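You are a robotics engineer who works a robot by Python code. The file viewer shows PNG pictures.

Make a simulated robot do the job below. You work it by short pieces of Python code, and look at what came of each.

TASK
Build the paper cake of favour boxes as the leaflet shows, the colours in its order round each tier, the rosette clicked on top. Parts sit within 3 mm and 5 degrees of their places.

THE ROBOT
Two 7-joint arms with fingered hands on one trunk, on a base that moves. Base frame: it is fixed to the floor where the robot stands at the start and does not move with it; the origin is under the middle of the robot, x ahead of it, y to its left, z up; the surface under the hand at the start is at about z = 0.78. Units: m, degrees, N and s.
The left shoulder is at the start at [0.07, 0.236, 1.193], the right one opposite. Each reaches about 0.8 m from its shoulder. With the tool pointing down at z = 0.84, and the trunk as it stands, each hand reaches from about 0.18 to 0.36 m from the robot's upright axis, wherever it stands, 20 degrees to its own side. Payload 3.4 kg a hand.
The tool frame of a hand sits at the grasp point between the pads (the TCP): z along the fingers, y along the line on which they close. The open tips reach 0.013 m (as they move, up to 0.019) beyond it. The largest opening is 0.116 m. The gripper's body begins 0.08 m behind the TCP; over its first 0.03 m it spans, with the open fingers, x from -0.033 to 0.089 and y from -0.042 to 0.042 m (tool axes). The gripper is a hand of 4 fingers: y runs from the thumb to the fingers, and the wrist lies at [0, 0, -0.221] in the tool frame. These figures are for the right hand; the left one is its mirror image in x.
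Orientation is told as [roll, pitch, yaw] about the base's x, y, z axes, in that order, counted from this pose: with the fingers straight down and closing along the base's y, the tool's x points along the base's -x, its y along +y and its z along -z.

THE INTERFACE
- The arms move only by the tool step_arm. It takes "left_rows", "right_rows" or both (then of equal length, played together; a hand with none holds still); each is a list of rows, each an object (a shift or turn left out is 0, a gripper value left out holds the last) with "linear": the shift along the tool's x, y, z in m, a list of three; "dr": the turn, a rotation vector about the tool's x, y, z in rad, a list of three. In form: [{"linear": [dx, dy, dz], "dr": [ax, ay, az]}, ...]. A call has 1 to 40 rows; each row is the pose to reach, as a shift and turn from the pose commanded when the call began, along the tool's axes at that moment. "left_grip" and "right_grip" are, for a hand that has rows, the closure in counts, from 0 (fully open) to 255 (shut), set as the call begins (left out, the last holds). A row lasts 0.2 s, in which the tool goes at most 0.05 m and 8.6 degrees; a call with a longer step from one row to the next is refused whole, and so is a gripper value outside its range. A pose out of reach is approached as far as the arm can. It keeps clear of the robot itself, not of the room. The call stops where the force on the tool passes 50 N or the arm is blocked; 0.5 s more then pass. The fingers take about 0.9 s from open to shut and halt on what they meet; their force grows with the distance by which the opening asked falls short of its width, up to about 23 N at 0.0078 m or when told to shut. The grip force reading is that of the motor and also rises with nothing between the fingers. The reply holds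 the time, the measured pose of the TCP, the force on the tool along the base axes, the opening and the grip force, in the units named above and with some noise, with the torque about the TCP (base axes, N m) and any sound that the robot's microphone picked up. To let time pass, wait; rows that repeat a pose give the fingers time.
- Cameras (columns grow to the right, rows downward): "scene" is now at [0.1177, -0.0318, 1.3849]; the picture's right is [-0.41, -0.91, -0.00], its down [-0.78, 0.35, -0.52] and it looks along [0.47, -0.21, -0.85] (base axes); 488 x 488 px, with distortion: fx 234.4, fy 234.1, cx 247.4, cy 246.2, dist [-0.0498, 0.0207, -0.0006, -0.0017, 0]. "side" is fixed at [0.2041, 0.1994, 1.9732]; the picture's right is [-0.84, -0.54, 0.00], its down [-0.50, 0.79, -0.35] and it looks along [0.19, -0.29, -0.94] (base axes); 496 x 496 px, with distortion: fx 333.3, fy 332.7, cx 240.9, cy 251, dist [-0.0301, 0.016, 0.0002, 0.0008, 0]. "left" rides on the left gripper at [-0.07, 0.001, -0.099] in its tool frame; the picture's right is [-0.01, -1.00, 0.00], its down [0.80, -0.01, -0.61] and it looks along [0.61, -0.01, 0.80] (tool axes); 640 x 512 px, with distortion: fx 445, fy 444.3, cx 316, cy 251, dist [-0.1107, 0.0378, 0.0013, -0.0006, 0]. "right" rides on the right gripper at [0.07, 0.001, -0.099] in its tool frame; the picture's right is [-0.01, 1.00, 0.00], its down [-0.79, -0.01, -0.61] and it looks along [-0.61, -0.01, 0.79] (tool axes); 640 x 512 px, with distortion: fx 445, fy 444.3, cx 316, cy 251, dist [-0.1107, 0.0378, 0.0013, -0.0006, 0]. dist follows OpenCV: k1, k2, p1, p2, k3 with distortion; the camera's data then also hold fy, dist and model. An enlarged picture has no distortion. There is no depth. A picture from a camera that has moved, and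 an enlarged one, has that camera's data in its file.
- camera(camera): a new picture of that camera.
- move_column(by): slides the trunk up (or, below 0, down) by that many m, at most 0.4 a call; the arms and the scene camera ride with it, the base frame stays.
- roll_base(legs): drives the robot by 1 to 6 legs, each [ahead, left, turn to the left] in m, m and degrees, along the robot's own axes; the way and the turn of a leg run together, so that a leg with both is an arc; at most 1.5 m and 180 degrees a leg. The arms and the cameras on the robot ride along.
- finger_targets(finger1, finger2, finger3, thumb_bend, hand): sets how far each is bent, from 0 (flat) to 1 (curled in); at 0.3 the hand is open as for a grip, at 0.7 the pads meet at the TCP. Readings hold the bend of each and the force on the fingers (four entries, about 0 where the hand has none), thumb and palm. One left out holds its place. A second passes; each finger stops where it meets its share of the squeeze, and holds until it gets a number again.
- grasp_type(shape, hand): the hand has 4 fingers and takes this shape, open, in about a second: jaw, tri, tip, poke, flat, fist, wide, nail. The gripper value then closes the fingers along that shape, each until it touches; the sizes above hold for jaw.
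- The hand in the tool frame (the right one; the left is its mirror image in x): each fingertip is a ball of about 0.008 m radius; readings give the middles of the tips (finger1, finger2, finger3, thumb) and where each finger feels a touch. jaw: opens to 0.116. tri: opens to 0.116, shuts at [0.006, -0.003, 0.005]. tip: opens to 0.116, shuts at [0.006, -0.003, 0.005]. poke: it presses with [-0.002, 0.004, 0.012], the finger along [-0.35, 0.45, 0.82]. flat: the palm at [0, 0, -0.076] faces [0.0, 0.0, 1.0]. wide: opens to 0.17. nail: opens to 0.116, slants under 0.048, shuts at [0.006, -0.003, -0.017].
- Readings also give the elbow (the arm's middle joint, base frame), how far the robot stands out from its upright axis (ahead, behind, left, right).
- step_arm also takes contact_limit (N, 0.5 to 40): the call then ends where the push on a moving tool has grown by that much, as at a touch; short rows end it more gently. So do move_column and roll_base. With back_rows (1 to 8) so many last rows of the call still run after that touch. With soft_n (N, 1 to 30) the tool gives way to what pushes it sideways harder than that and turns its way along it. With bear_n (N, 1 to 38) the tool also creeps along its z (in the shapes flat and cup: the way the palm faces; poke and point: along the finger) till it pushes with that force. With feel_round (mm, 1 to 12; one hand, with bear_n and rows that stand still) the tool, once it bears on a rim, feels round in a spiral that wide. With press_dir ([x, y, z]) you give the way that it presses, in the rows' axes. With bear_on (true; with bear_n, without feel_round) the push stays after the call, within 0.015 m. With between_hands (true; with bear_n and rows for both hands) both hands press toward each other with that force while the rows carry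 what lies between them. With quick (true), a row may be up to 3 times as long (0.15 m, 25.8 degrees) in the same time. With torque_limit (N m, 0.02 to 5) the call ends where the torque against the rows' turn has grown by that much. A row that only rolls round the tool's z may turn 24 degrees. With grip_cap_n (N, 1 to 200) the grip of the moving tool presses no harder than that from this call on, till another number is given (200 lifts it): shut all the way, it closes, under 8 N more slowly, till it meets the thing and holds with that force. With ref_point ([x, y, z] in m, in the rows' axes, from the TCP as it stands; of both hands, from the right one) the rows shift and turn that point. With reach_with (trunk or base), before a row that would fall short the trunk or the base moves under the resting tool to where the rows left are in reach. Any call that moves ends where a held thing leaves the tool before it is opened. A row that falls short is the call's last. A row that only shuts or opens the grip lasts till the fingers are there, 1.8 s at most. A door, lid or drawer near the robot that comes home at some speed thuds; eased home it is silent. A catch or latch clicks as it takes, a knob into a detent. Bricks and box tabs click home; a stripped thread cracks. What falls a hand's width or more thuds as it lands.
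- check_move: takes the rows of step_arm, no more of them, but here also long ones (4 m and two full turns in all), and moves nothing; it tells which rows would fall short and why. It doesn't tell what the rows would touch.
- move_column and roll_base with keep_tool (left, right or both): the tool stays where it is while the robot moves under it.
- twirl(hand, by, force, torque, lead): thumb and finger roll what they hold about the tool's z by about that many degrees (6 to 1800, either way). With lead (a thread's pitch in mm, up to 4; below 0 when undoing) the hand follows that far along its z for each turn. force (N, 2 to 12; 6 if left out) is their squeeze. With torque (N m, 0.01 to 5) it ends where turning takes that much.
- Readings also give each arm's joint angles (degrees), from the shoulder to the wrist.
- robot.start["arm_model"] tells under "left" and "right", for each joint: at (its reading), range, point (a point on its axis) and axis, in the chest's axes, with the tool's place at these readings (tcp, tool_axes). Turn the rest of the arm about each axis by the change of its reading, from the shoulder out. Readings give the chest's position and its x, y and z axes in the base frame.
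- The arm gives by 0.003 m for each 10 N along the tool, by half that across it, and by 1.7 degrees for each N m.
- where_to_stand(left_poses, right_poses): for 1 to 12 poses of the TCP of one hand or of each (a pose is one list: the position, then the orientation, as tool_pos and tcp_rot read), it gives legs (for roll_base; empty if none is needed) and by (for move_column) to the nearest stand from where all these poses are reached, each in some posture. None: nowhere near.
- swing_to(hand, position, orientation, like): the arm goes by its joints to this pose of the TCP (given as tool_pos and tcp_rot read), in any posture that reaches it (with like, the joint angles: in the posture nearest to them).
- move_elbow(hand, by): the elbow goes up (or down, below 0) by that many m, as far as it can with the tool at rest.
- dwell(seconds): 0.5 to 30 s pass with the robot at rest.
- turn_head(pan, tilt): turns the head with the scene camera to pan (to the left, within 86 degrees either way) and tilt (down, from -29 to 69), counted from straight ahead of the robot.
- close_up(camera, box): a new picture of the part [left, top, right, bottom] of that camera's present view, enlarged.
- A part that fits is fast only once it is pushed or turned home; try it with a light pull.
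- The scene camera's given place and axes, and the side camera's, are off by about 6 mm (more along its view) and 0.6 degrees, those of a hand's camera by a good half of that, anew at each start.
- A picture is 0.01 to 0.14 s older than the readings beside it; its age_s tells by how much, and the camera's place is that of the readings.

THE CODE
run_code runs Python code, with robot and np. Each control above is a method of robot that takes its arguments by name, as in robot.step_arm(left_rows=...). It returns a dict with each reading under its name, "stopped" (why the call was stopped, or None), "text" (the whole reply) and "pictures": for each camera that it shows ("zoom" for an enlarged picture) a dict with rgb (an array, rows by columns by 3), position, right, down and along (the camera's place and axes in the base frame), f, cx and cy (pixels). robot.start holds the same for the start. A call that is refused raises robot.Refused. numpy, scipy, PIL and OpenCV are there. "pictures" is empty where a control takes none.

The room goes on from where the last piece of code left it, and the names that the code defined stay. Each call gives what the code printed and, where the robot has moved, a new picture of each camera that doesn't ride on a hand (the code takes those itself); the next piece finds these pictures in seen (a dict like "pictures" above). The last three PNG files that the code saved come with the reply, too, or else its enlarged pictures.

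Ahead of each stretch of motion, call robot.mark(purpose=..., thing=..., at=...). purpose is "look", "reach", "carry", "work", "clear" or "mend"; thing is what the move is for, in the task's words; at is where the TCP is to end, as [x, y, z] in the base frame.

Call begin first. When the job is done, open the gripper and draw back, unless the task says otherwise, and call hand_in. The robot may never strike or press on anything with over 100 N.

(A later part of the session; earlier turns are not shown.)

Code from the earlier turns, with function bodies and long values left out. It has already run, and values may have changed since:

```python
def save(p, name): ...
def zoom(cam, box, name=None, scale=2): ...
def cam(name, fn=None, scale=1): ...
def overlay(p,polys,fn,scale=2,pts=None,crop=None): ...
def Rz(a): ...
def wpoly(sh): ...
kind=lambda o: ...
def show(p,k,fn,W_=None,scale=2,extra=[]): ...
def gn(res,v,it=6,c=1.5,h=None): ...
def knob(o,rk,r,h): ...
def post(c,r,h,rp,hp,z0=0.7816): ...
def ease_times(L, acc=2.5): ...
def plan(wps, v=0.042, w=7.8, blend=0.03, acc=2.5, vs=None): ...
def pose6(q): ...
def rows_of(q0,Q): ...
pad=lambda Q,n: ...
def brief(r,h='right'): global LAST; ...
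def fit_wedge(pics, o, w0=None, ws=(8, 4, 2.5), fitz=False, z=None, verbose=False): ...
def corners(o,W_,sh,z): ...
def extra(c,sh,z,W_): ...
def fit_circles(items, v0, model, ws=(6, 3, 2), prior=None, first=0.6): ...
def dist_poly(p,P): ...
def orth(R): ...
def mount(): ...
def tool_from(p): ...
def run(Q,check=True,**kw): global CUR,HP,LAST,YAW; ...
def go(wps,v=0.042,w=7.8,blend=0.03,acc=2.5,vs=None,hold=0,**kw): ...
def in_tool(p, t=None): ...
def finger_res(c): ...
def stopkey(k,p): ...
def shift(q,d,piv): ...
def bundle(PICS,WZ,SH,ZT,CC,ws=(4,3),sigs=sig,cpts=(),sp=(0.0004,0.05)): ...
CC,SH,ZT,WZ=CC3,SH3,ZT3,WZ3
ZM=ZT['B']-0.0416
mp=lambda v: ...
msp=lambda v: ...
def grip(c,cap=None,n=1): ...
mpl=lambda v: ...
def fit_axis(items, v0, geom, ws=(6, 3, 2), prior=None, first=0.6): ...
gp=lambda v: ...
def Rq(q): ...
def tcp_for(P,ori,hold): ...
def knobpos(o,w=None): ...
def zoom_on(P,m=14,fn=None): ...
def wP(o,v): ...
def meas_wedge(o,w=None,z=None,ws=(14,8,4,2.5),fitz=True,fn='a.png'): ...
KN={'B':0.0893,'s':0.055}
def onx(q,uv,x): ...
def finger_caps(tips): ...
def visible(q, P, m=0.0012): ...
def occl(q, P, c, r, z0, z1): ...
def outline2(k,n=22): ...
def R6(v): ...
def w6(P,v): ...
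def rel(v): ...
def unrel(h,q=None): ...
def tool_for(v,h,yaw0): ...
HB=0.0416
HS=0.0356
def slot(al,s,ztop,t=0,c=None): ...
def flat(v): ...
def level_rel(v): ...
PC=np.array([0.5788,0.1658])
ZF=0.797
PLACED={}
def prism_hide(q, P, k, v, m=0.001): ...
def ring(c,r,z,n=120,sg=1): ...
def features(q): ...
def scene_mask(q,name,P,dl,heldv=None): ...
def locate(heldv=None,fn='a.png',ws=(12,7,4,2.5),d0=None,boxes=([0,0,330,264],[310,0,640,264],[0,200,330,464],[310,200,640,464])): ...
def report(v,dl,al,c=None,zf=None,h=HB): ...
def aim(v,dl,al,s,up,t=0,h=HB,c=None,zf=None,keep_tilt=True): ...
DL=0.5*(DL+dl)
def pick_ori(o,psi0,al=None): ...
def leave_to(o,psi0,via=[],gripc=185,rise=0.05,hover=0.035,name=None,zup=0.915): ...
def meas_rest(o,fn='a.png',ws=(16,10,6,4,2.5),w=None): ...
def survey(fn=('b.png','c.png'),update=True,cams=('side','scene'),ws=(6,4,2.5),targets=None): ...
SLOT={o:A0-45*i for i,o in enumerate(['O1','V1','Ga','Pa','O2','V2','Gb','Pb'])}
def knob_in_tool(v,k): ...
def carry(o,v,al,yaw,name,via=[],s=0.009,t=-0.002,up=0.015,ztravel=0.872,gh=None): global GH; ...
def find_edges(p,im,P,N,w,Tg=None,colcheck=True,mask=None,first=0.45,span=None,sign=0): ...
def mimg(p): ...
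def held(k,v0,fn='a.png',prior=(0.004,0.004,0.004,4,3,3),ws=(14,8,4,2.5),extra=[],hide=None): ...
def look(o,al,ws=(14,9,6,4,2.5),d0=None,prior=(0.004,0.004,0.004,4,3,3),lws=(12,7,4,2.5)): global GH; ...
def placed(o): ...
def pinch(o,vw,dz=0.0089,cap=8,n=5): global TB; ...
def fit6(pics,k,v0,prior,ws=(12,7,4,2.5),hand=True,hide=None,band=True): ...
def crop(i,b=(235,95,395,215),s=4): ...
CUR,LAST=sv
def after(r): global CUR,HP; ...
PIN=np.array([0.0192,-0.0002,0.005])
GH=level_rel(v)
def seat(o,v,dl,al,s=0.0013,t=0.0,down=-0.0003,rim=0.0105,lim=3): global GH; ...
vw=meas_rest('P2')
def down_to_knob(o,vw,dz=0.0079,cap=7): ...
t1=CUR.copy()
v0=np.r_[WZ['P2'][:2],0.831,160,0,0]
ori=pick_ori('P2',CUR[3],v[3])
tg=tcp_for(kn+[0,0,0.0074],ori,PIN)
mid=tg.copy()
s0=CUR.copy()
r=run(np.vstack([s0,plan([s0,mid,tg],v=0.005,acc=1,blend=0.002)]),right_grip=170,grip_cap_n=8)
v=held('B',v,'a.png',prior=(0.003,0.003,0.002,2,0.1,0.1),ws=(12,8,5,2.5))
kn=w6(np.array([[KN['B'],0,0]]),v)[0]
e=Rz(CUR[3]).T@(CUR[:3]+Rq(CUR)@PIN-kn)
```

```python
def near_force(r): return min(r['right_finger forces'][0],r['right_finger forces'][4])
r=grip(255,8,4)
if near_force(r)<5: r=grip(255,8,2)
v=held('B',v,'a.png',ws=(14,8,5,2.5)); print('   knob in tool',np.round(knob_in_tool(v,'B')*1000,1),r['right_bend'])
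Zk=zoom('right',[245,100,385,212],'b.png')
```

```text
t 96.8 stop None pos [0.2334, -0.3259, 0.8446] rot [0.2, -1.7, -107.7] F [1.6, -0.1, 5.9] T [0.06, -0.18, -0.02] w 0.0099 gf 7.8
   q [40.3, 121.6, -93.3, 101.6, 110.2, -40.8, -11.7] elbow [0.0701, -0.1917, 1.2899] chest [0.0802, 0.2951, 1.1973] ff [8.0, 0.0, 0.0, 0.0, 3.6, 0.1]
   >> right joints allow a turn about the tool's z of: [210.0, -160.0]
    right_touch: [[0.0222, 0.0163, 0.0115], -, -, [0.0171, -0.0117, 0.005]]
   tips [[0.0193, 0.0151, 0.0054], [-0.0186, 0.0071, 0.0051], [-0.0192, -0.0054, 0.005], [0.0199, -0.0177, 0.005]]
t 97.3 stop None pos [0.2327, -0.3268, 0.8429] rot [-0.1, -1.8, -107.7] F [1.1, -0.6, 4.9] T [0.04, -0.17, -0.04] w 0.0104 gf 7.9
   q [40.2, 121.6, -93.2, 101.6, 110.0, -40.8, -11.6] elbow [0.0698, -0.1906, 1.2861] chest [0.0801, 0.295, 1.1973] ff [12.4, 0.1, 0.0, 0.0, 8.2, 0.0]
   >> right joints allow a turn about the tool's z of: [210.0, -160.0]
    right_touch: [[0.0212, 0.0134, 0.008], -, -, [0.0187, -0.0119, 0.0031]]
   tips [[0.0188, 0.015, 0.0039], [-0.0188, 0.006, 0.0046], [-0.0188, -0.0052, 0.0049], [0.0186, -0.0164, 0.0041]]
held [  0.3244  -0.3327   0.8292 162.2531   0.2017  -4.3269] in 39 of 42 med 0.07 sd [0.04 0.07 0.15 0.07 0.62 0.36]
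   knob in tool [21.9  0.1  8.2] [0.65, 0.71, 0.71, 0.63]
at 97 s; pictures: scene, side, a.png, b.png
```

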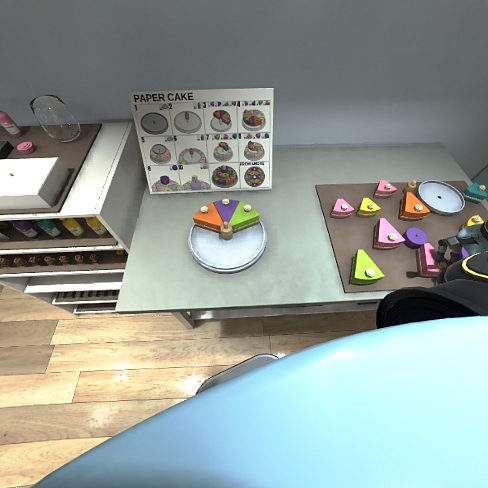

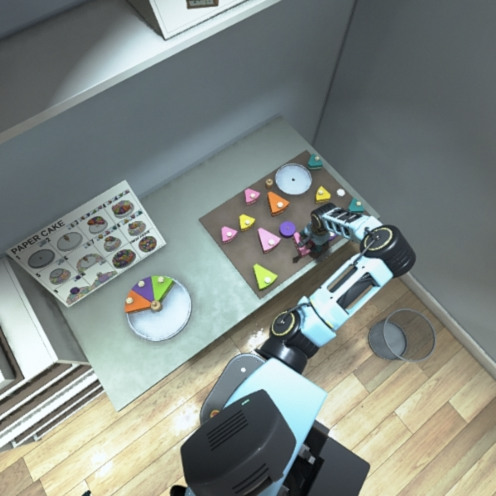

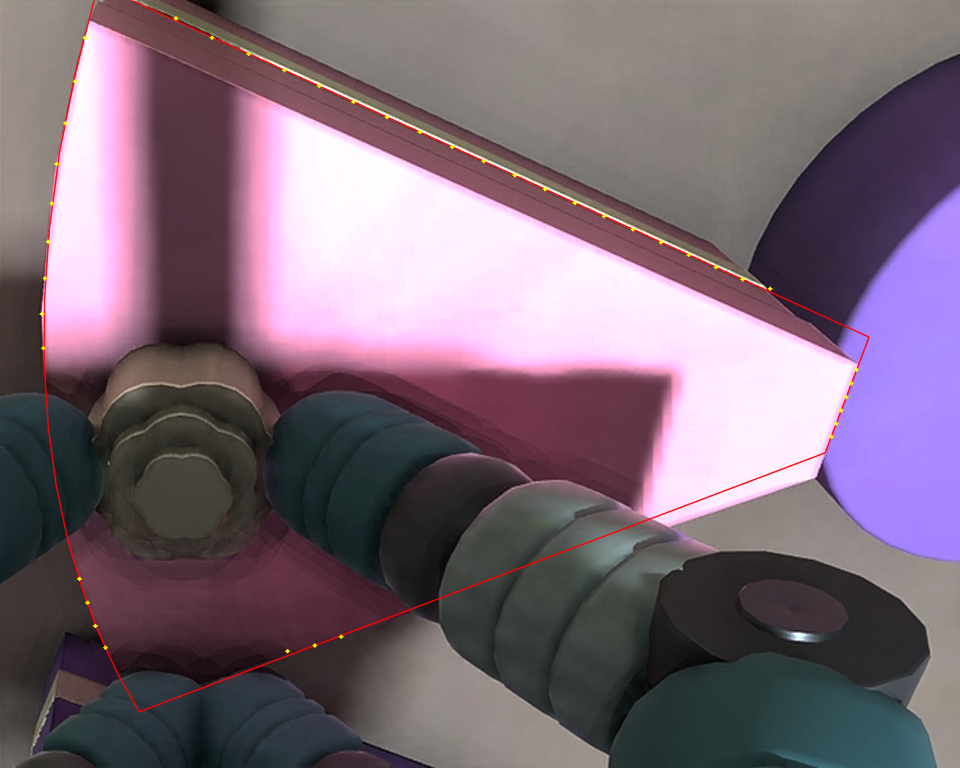

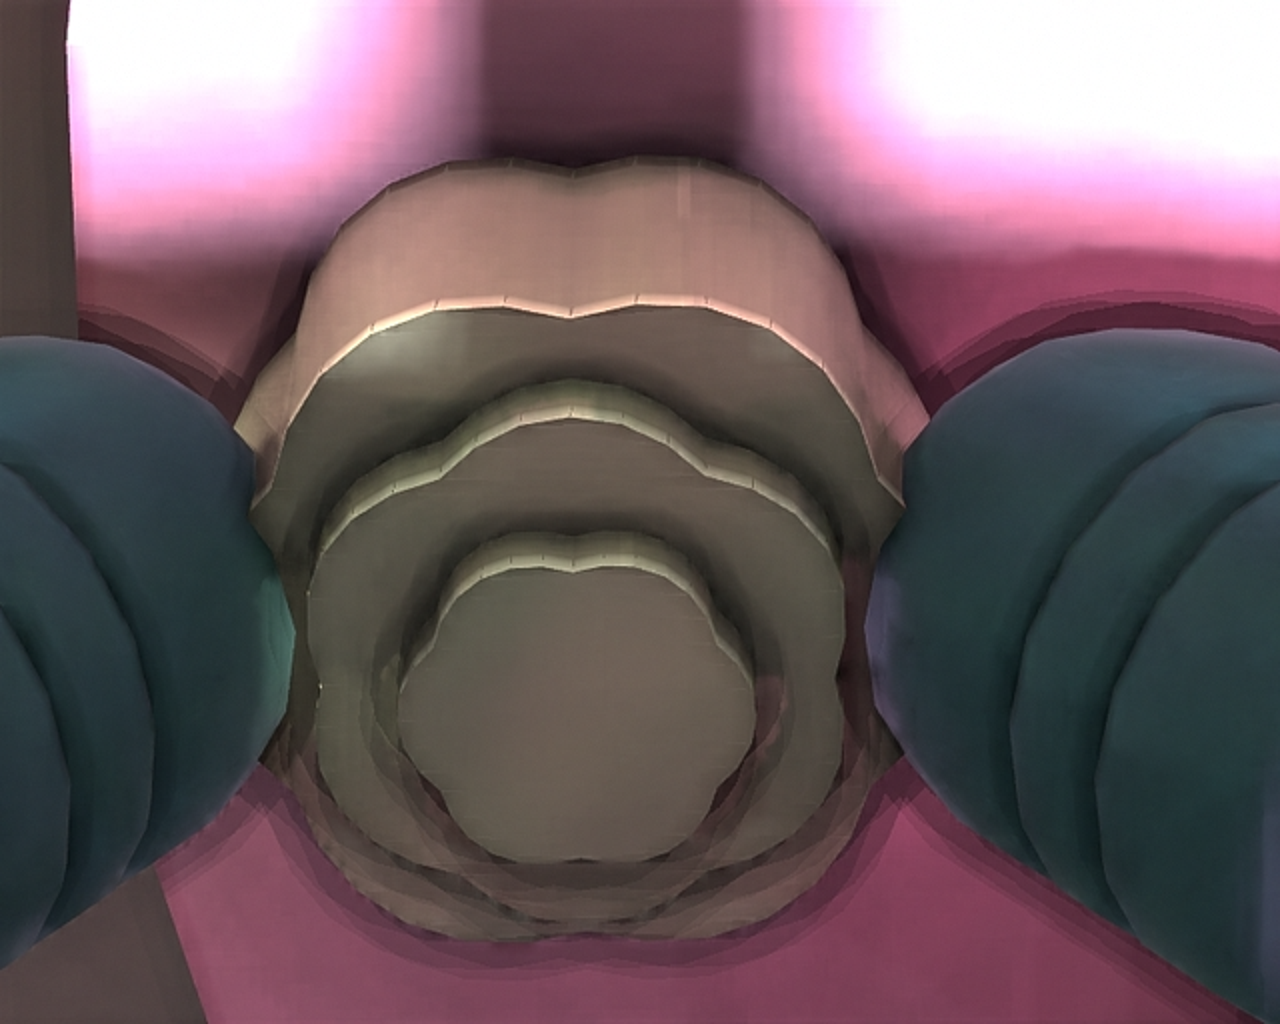

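```python
def held(k,v0,fn='a.png',prior=(0.004,0.004,0.004,4,3,3),ws=(14,8,4,2.5),extra=[],hide=None,multi=True):
    q=zoom_on(w6(wpoly(SH[k]),v0),m=26); fs=[]
    def tryfit(u,ws):
        try: fs.append(fit6([q],k,u,prior,ws,hide=hide))
        except ValueError: pass
    tryfit(v0,ws)
    if multi and ws[0]>3 and (not fs or fs[0][1]<(80 if k=='B' else 60)):
        kn=np.array([[KN[k],0,0]])
        for dr,dt,da in [(0,0,0),(1.2,0,0),(-1.2,0,0),(0,1,0),(0,-1,0),(0,0,1.3),(0,0,-1.3),(2.4,0,0),(-2.4,0,0)]:
            u=np.array(v0,float); u[3]+=da; u[:3]+=w6(kn,v0)[0]-w6(kn,u)[0]+Rz(v0[3])@[dr*1e-3,dt*1e-3,0]; tryfit(u,(7,4,3,2.5))
    f=max(fs,key=lambda f:f[1]); v=f[0]
    print('held',v,'in',f[1],'of',f[2],'med',round(f[3],2),'tries',len(fs))
    overlay(q,[w6(wpoly(SH[k]),v)]+extra,fn,scale=1.5,pts=np.vstack([m[1] for m in f[4]])); return v
def guess_gripped(k,al):
    u=np.r_[0,0,0,al,0,0.]; u[:3]=CUR[:3]+Rq(CUR)@[0.019,0,0.0128]-w6(np.array([[KN[k],0,0]]),u)[0]; return u
v=held('B',guess_gripped('B',162.5),'c.png',prior=(0.003,0.003,0.002,3,0.5,0.5),ws=(8,5,2.5)); kt=knob_in_tool(v,'B')*1000; print('   knob in tool',np.round(kt,1))
def carry(o,v,al,yaw,name,via=[],s=0.009,t=-0.002,up=0.0155,zlift=0.86,zend=0.86,spd=0.03):
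    global GH
    k=kind(o); h=HB if k=='B' else HS; zf=ZF if k=='B' else ZF2; c=PC if k=='B' else PC2
    GH=level_rel(v) if k=='B' else rel(flat(v))
    tg=slot(al,s,zf+h+up,t,c); tg[:3]+=DL; hov=tool_for(tg,GH,yaw); u=hov.copy(); u[2]+=zend-(zf+up)
    l=CUR.copy(); l[2]+=zlift-ZM
    fin=slot(al,0.0012,zf+h,0,c); robot.mark(purpose='carry',thing=name,at=tool_for(fin,GH,yaw)[:3].tolist())
    r=go([l]+list(via)+[u,hov],vs=[0.018]+[spd]*(len(via)+1)+[0.016],w=6,blend=0.018,acc=3)
    if r['stopped']: raise RuntimeError('stopped')
    return look(o,al)
if kt[2]<13.5 and abs(kt[0]-19.1)<0.9:
    v,dl=carry('P2',v,SLOT['P2'],-21,'pink wedge box',zend=0.85)
    Zk=zoom('right',[245,100,385,212],'c.png')
```

```text
held [  0.3231  -0.3347   0.8317 162.8354   0.7937   0.3524] in 88 of 91 med 0.31 tries 1
   knob in tool [18.8 -0.9 13.1]
t 103.8 stop None pos [0.559, 0.0694, 0.8605] rot [-0.5, -1.3, -21.4] F [0.8, 0.2, 1.0] T [0.0, -0.01, -0.02] w 0.01 gf 4.0
   q [47.8, 45.0, -56.2, 98.5, 60.6, -94.9, -25.2] elbow [0.3167, -0.1178, 1.07] chest [0.0824, 0.296, 1.1992] ff [3.5, 0.0, 0.0, 0.1, 3.4, 0.1]
   >> right joints allow a turn about the tool's z of: [220.0, -150.0]
    right_touch: [[0.0173, 0.0097, 0.0051], -, -, [0.0174, -0.0115, 0.0049]]
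   rows 26 err mm [-1.9  0.1 -7.2] deg [-0.1  -0.58  0.41]
held [   0.5744    0.157     0.843  -111.1859    0.0066   -2.1295] in 92 of 93 med 0.1 tries 1
   turned in the pinch [ 0.42 -1.55 -0.18] knob [17.5 -1.  13.3]
map->hand mm [ 0.84 -0.12 -0.72] deg [ 0.05 -0.22  0.15] sd [0.27 0.12 0.27] {'post top': [21, 26], 'post foot': [12, 12], 'O1': [10, 10], 'V1': [10, 10]}
apex radial 10.0 tang -1.8 up 5.1 mm; turn -0.29 deg; tilt [ 0.01 -2.13]
at 104 s; pictures: scene, side, b.png, a.png, c.png
```

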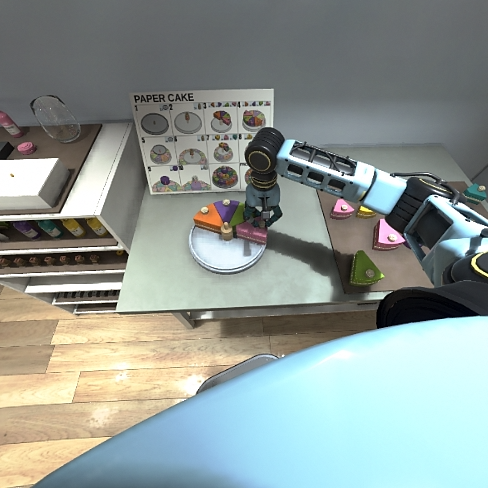

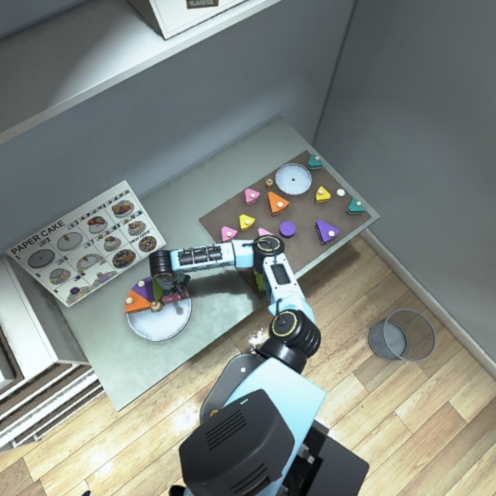

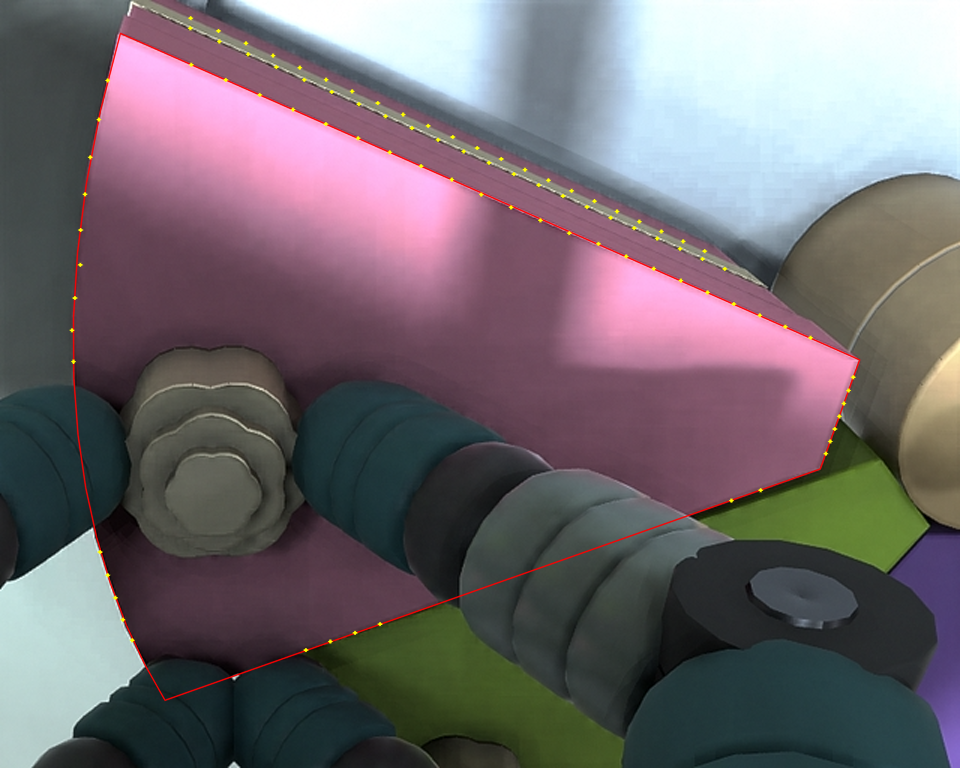

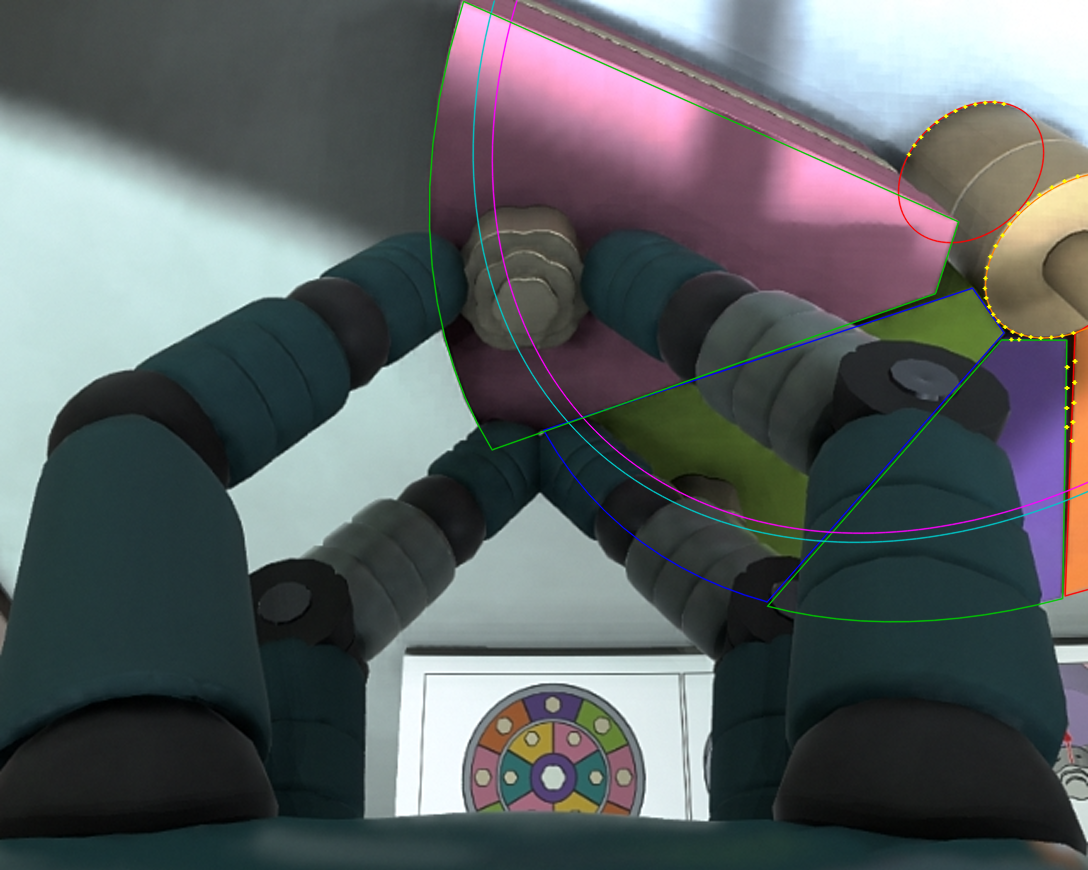

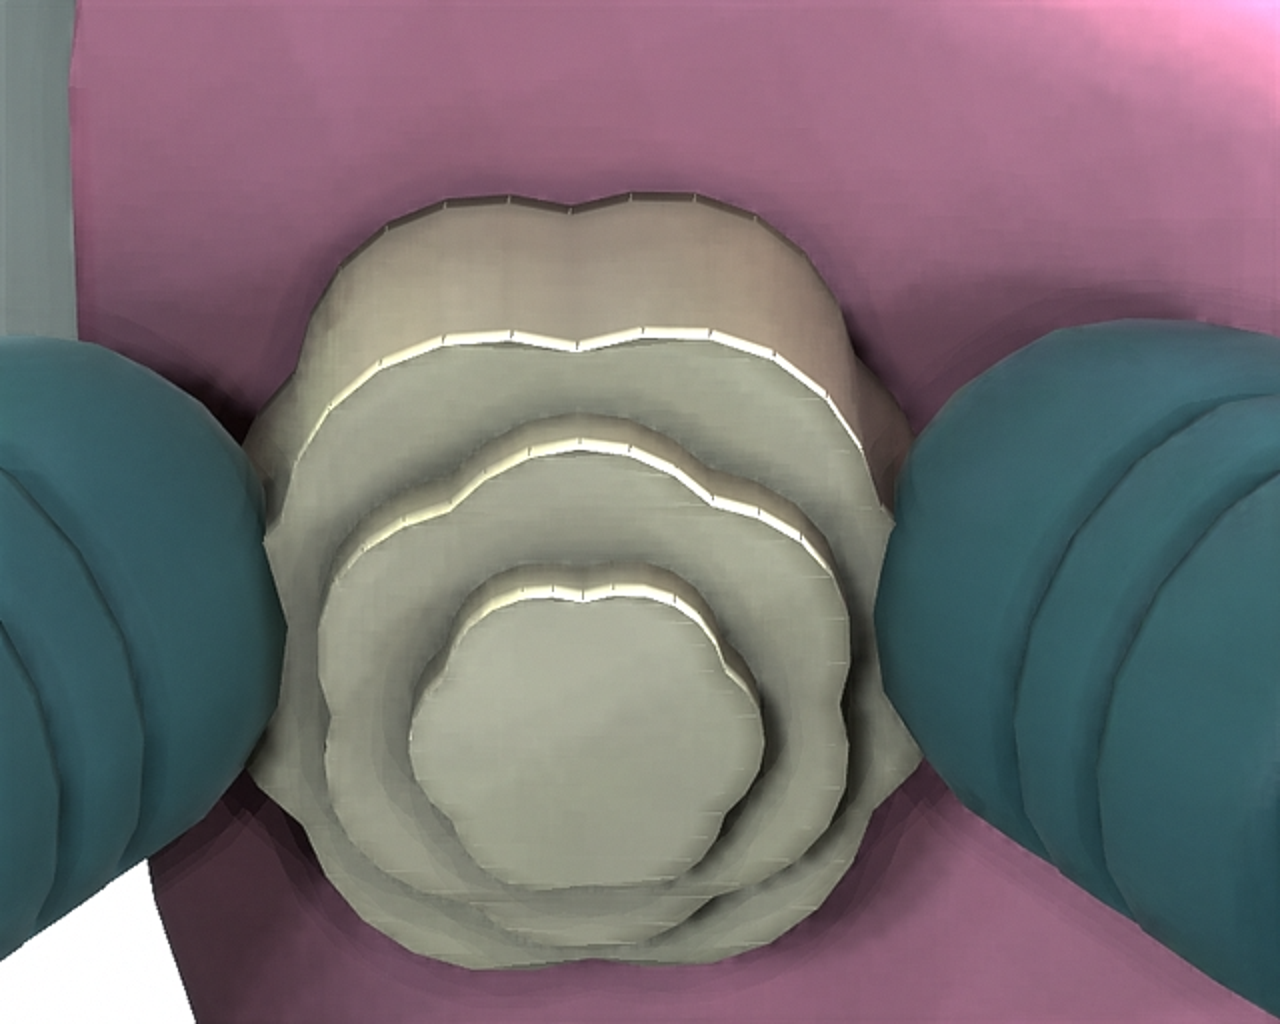

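```python
import inspect
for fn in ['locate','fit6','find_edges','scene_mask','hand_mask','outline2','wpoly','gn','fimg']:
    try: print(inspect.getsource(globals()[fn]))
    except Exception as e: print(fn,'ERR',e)
print(SH,KN,PLACED,DL)
p=cam('right'); save(p,'a.png') if 'save' in globals() else None
```

```text
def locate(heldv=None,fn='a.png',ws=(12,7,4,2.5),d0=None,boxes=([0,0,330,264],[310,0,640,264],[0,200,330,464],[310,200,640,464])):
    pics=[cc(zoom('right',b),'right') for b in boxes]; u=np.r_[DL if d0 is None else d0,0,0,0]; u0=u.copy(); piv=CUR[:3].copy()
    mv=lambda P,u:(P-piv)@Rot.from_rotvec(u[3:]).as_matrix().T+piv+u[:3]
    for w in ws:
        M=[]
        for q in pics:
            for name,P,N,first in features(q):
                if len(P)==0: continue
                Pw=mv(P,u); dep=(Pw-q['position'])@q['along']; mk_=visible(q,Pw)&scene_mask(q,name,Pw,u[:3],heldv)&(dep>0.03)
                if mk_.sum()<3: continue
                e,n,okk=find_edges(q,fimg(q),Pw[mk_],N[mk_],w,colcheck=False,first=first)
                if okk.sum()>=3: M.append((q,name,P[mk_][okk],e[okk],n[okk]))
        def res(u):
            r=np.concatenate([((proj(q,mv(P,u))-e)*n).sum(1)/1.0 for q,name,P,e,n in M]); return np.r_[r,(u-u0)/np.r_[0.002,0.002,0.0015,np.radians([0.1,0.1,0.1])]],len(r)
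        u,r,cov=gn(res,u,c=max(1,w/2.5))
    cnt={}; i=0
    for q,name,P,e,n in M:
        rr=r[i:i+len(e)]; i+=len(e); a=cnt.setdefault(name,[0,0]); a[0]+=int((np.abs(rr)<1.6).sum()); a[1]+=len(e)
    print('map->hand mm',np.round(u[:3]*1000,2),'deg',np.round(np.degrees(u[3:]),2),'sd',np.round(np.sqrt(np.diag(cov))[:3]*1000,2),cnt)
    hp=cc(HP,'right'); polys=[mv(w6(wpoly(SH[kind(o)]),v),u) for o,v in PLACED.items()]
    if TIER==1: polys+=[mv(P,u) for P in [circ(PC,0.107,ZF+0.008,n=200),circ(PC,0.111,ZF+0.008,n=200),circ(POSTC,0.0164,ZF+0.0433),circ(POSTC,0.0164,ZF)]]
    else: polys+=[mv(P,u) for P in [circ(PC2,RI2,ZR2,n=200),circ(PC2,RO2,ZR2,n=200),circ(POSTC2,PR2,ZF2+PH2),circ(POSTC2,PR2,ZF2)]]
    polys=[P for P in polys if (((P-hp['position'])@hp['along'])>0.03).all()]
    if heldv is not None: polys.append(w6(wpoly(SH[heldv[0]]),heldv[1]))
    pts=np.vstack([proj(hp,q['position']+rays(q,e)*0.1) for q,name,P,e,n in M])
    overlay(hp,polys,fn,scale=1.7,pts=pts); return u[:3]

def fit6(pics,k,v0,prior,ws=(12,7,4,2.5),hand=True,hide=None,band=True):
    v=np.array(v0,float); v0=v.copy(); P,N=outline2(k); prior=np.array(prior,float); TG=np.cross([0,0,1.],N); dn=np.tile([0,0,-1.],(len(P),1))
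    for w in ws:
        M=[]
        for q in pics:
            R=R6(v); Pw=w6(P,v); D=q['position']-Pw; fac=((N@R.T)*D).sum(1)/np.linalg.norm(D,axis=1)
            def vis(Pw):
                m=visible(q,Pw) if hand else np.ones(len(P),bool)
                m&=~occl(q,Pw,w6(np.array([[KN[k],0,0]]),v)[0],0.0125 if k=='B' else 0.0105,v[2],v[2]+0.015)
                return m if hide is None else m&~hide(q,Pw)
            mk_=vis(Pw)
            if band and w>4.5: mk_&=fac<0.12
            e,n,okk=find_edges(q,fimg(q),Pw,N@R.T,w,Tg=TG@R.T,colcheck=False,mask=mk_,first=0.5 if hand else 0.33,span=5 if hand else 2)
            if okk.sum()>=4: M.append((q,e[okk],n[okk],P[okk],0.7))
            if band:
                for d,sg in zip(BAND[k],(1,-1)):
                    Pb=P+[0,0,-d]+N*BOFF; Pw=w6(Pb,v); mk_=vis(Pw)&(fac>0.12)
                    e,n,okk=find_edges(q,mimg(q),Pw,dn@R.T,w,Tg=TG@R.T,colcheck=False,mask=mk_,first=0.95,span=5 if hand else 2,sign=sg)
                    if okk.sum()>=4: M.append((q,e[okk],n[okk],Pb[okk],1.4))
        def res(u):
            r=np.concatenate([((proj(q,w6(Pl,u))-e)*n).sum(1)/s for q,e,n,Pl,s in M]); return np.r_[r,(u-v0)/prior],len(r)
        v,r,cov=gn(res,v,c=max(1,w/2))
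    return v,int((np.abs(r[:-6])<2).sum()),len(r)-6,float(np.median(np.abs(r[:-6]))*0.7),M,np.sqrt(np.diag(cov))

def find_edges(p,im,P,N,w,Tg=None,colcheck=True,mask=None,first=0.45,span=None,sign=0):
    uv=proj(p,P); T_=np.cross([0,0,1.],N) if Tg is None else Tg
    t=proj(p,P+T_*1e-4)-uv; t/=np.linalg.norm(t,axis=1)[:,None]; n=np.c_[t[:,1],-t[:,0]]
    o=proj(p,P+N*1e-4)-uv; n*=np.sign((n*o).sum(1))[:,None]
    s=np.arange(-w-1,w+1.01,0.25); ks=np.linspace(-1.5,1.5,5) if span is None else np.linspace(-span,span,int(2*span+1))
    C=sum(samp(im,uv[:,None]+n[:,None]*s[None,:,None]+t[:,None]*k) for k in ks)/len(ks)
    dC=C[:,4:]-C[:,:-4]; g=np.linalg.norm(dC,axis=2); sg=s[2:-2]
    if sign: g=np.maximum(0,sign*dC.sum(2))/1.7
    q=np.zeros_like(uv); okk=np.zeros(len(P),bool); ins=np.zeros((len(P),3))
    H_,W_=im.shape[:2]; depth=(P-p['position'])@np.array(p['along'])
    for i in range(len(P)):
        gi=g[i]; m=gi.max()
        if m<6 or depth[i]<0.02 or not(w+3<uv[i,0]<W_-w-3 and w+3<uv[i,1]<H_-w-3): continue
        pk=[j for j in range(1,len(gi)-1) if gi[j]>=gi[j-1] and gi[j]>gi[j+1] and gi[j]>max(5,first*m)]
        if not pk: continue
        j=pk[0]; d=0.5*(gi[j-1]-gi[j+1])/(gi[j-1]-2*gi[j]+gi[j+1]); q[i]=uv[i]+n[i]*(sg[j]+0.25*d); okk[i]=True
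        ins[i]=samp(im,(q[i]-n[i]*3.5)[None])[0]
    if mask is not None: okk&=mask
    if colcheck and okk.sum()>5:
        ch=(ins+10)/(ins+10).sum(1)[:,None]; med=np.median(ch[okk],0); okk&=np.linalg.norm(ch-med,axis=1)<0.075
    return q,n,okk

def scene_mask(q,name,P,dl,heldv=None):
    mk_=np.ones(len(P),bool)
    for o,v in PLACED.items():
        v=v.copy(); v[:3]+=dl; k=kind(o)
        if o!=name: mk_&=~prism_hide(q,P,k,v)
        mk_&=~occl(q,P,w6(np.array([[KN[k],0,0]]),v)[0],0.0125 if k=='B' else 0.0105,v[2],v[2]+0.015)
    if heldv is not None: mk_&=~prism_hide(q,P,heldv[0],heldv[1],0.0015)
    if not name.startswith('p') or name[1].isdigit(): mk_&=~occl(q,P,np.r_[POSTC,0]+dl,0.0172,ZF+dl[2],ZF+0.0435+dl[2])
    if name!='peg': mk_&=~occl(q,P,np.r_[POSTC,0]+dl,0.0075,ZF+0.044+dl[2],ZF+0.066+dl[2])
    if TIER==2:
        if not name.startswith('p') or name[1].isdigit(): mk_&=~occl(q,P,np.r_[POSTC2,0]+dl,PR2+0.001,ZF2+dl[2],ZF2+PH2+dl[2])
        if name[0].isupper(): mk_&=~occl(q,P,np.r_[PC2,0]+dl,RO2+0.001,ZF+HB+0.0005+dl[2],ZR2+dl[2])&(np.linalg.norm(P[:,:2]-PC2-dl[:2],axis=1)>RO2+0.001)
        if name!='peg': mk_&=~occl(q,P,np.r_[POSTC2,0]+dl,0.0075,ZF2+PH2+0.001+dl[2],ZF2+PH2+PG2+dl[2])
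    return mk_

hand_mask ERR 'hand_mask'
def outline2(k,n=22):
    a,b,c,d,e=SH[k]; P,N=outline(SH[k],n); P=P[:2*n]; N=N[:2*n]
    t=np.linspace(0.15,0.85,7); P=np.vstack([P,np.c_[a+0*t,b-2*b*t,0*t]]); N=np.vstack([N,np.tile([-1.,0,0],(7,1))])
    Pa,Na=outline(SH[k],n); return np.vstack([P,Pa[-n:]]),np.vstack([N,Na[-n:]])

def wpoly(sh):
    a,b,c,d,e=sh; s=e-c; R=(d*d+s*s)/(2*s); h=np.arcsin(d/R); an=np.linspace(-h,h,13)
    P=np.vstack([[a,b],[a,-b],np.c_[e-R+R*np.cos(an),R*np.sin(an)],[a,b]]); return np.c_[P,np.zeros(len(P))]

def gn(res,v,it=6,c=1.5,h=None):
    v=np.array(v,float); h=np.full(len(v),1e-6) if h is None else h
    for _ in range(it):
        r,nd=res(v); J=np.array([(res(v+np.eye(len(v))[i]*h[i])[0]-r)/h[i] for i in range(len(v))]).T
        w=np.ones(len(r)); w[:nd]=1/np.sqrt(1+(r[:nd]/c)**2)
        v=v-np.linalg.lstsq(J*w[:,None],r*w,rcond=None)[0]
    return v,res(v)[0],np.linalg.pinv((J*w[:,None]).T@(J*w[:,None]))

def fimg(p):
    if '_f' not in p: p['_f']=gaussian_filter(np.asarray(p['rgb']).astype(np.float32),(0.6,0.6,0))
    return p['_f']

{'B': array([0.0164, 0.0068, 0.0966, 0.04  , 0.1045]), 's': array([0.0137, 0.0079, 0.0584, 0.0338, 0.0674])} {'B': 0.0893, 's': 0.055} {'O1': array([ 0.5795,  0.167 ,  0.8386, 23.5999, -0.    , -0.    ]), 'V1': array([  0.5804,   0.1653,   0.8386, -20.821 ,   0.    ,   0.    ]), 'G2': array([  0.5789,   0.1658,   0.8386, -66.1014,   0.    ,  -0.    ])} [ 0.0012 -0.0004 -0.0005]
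at 104 s; pictures: a.png
```

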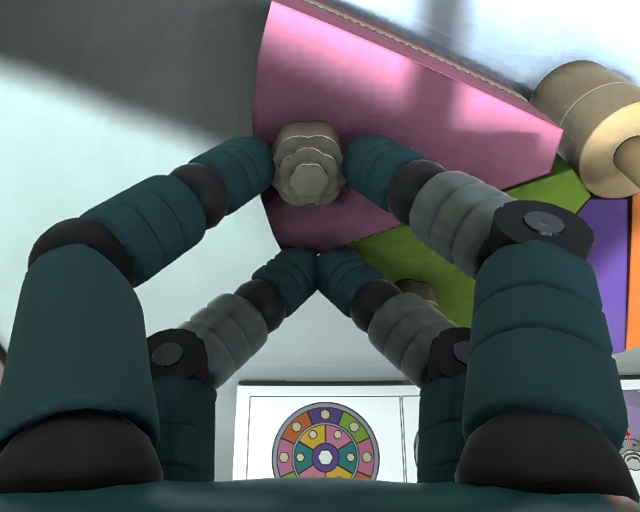

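```python
fin=slot(SLOT['P2'],0.0012,ZF+HB); robot.mark(purpose='carry',thing='large pink wedge',at=tool_for(fin,rel(v),CUR[3])[:3].tolist())
v,dl=seat('P2',v,dl,SLOT['P2'],rim=0.0112)
```

```text
t 105.7 stop None pos [0.5638, 0.0753, 0.8529] rot [1.6, -1.2, -20.8] F [-0.5, 0.2, 1.7] T [0.01, 0.0, 0.0] w 0.01 gf 3.9
   q [46.8, 44.5, -55.9, 97.4, 60.6, -92.2, -26.5] elbow [0.313, -0.1157, 1.0656] chest [0.0823, 0.2959, 1.1992] ff [3.7, 0.0, 0.0, 0.1, 3.8, 0.0]
   >> right joints allow a turn about the tool's z of: [230.0, -150.0]
    right_touch: [[0.0171, 0.0099, 0.0051], -, -, [0.0173, -0.0124, 0.0045]]
   rows 8 err mm [0.1 0.6 1.7] deg [0.35 0.15 0.03]
held [   0.5784    0.1652    0.8394 -110.3831    0.0365    0.0279] in 93 of 93 med 0.1 tries 1
   turned in the pinch [ 0.07 -0.12  0.17] knob [17.6 -1.1 13.2]
map->hand mm [1.11 0.93 0.62] deg [-0.01 -0.24  0.2 ] sd [0.15 0.07 0.11] {'rim out': [10, 10], 'post top': [28, 31], 'post foot': [10, 10], 'O1': [6, 6], 'V1': [8, 8], 'G2': [6, 6]}
apex radial 2.0 tang -0.8 up 0.1 mm; turn 0.52 deg; tilt [0.04 0.03]
at 106 s; pictures: scene, side, b.png, a.png
```

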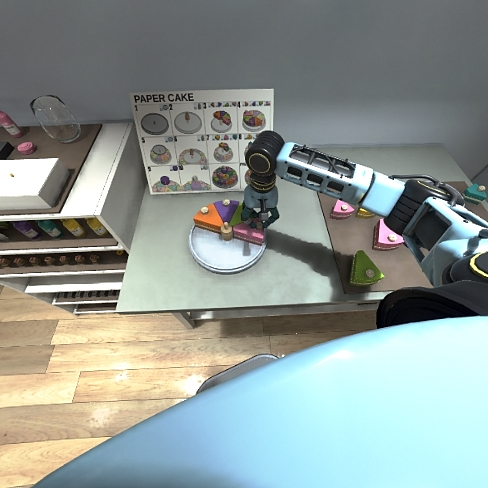

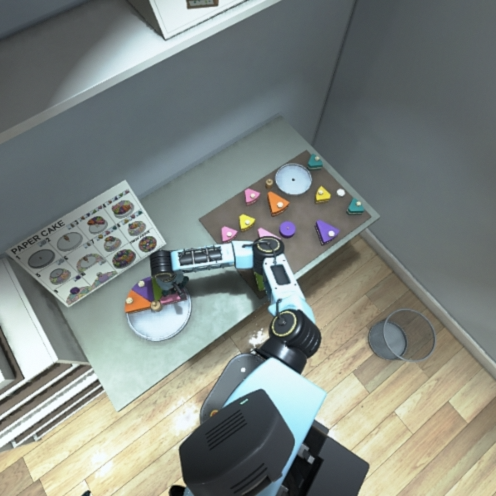

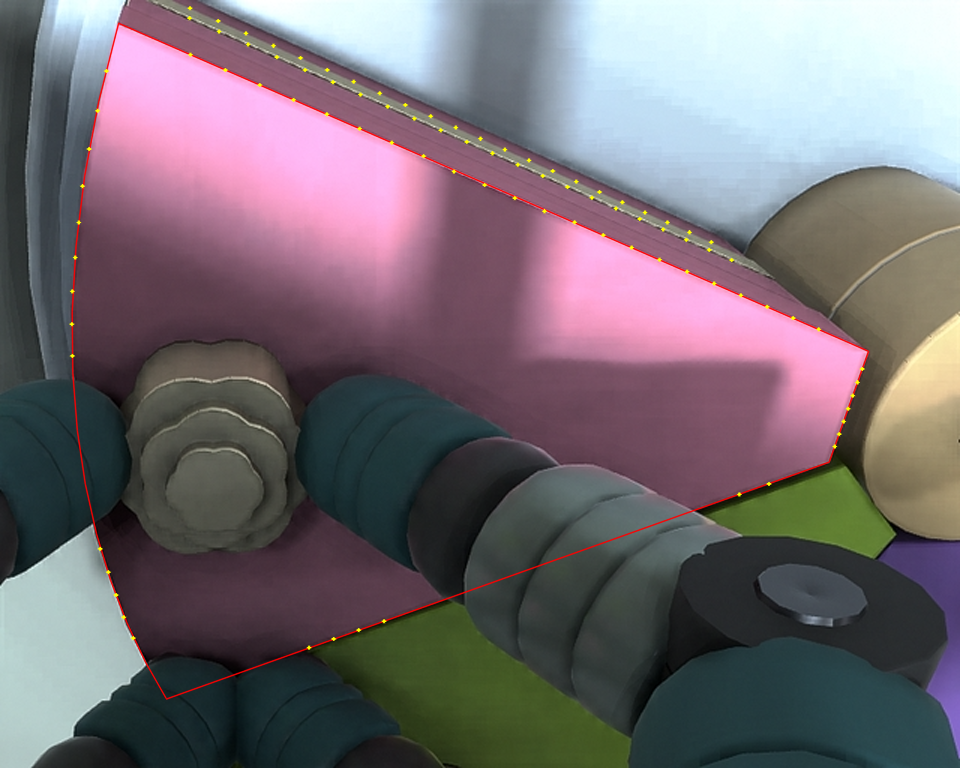

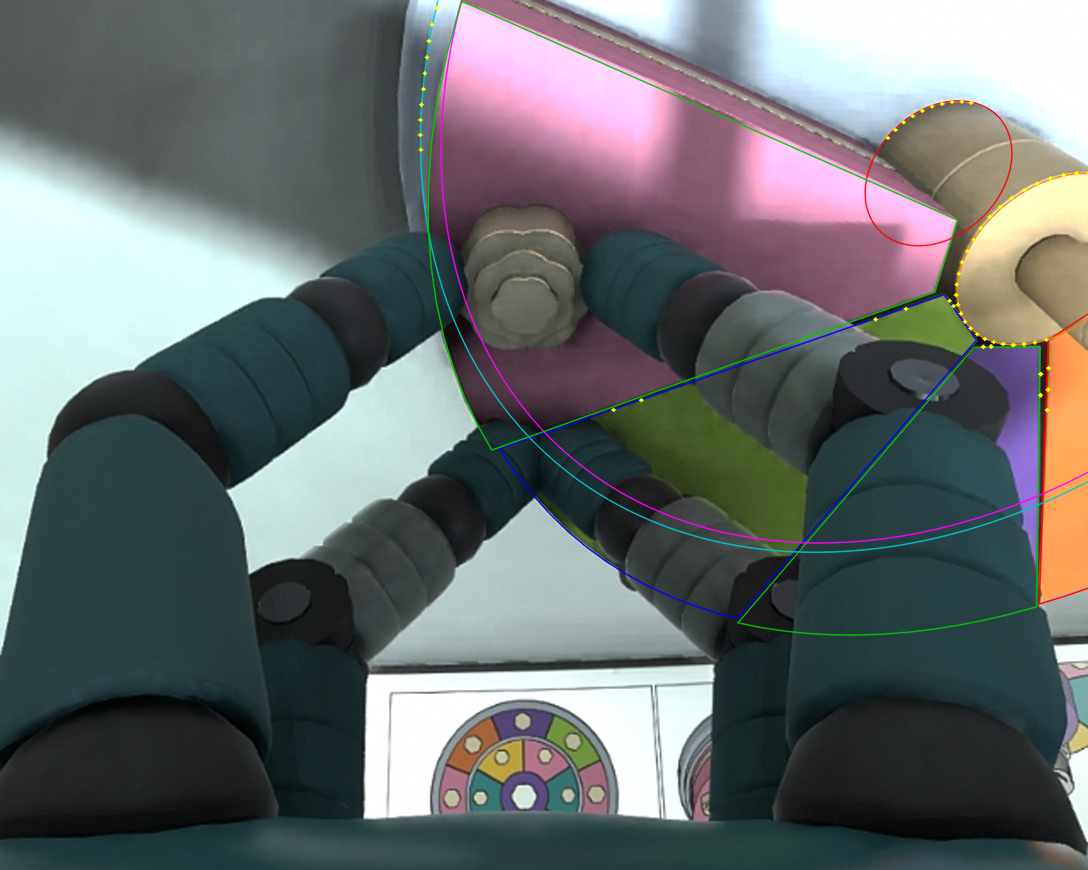

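```python
placed('P2')
r=leave_to('O2',-114.6,name='large orange wedge')
vw=meas_rest('O2')
_=survey()
```

```text
t 111.8 stop None pos [0.4031, -0.4173, 0.8698] rot [0.2, -1.9, -114.7] F [-0.4, -0.5, 0.4] T [-0.01, -0.01, 0.02] w 0.0312 gf 0.1
   q [27.4, 86.1, -44.4, 52.5, 95.8, -73.9, -11.1] elbow [0.1851, -0.2142, 1.1678] chest [0.0818, 0.2938, 1.195] ff [0.0, 0.0, 0.1, 0.1, 0.0, 0.1]
   >> right joints allow a turn about the tool's z of: [180.0, -160.0]
   rows 20 err mm [-1.8  0.6 -0.4] deg [-0.08  0.11  0.21]
held [  0.4933  -0.4361   0.831  155.4483  -0.0114  -0.0011] in 60 of 61 med 0.11 tries 10
   from map mm [-0.   0.9  0.9] deg 0.05
side plate shift mm [-0.14  0.17] in 142 of 155
   O1 radial 1.1 tang 0.8 (knob 0.1) turn -0.50 in 106 of 106
   V1 radial 1.7 tang 0.1 (knob 0.2) turn 0.09 in 61 of 68
   G2 radial -0.0 tang 0.0 (knob -0.1) turn -0.07 in 63 of 63
   P2 radial 2.3 tang -0.2 (knob -0.0) turn 0.12 in 117 of 117
scene plate shift mm [0.28 0.42] in 157 of 164
   O1 radial 1.1 tang 0.8 (knob -0.0) turn -0.50 in 102 of 102
   V1 radial 1.8 tang 0.0 (knob 0.1) turn 0.06 in 56 of 59
   G2 radial 0.2 tang 0.2 (knob -0.1) turn -0.19 in 59 of 59
   P2 radial 2.3 tang -0.1 (knob 0.1) turn 0.12 in 116 of 117
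at 112 s; pictures: scene, side, a.png, b.png, c.png
```

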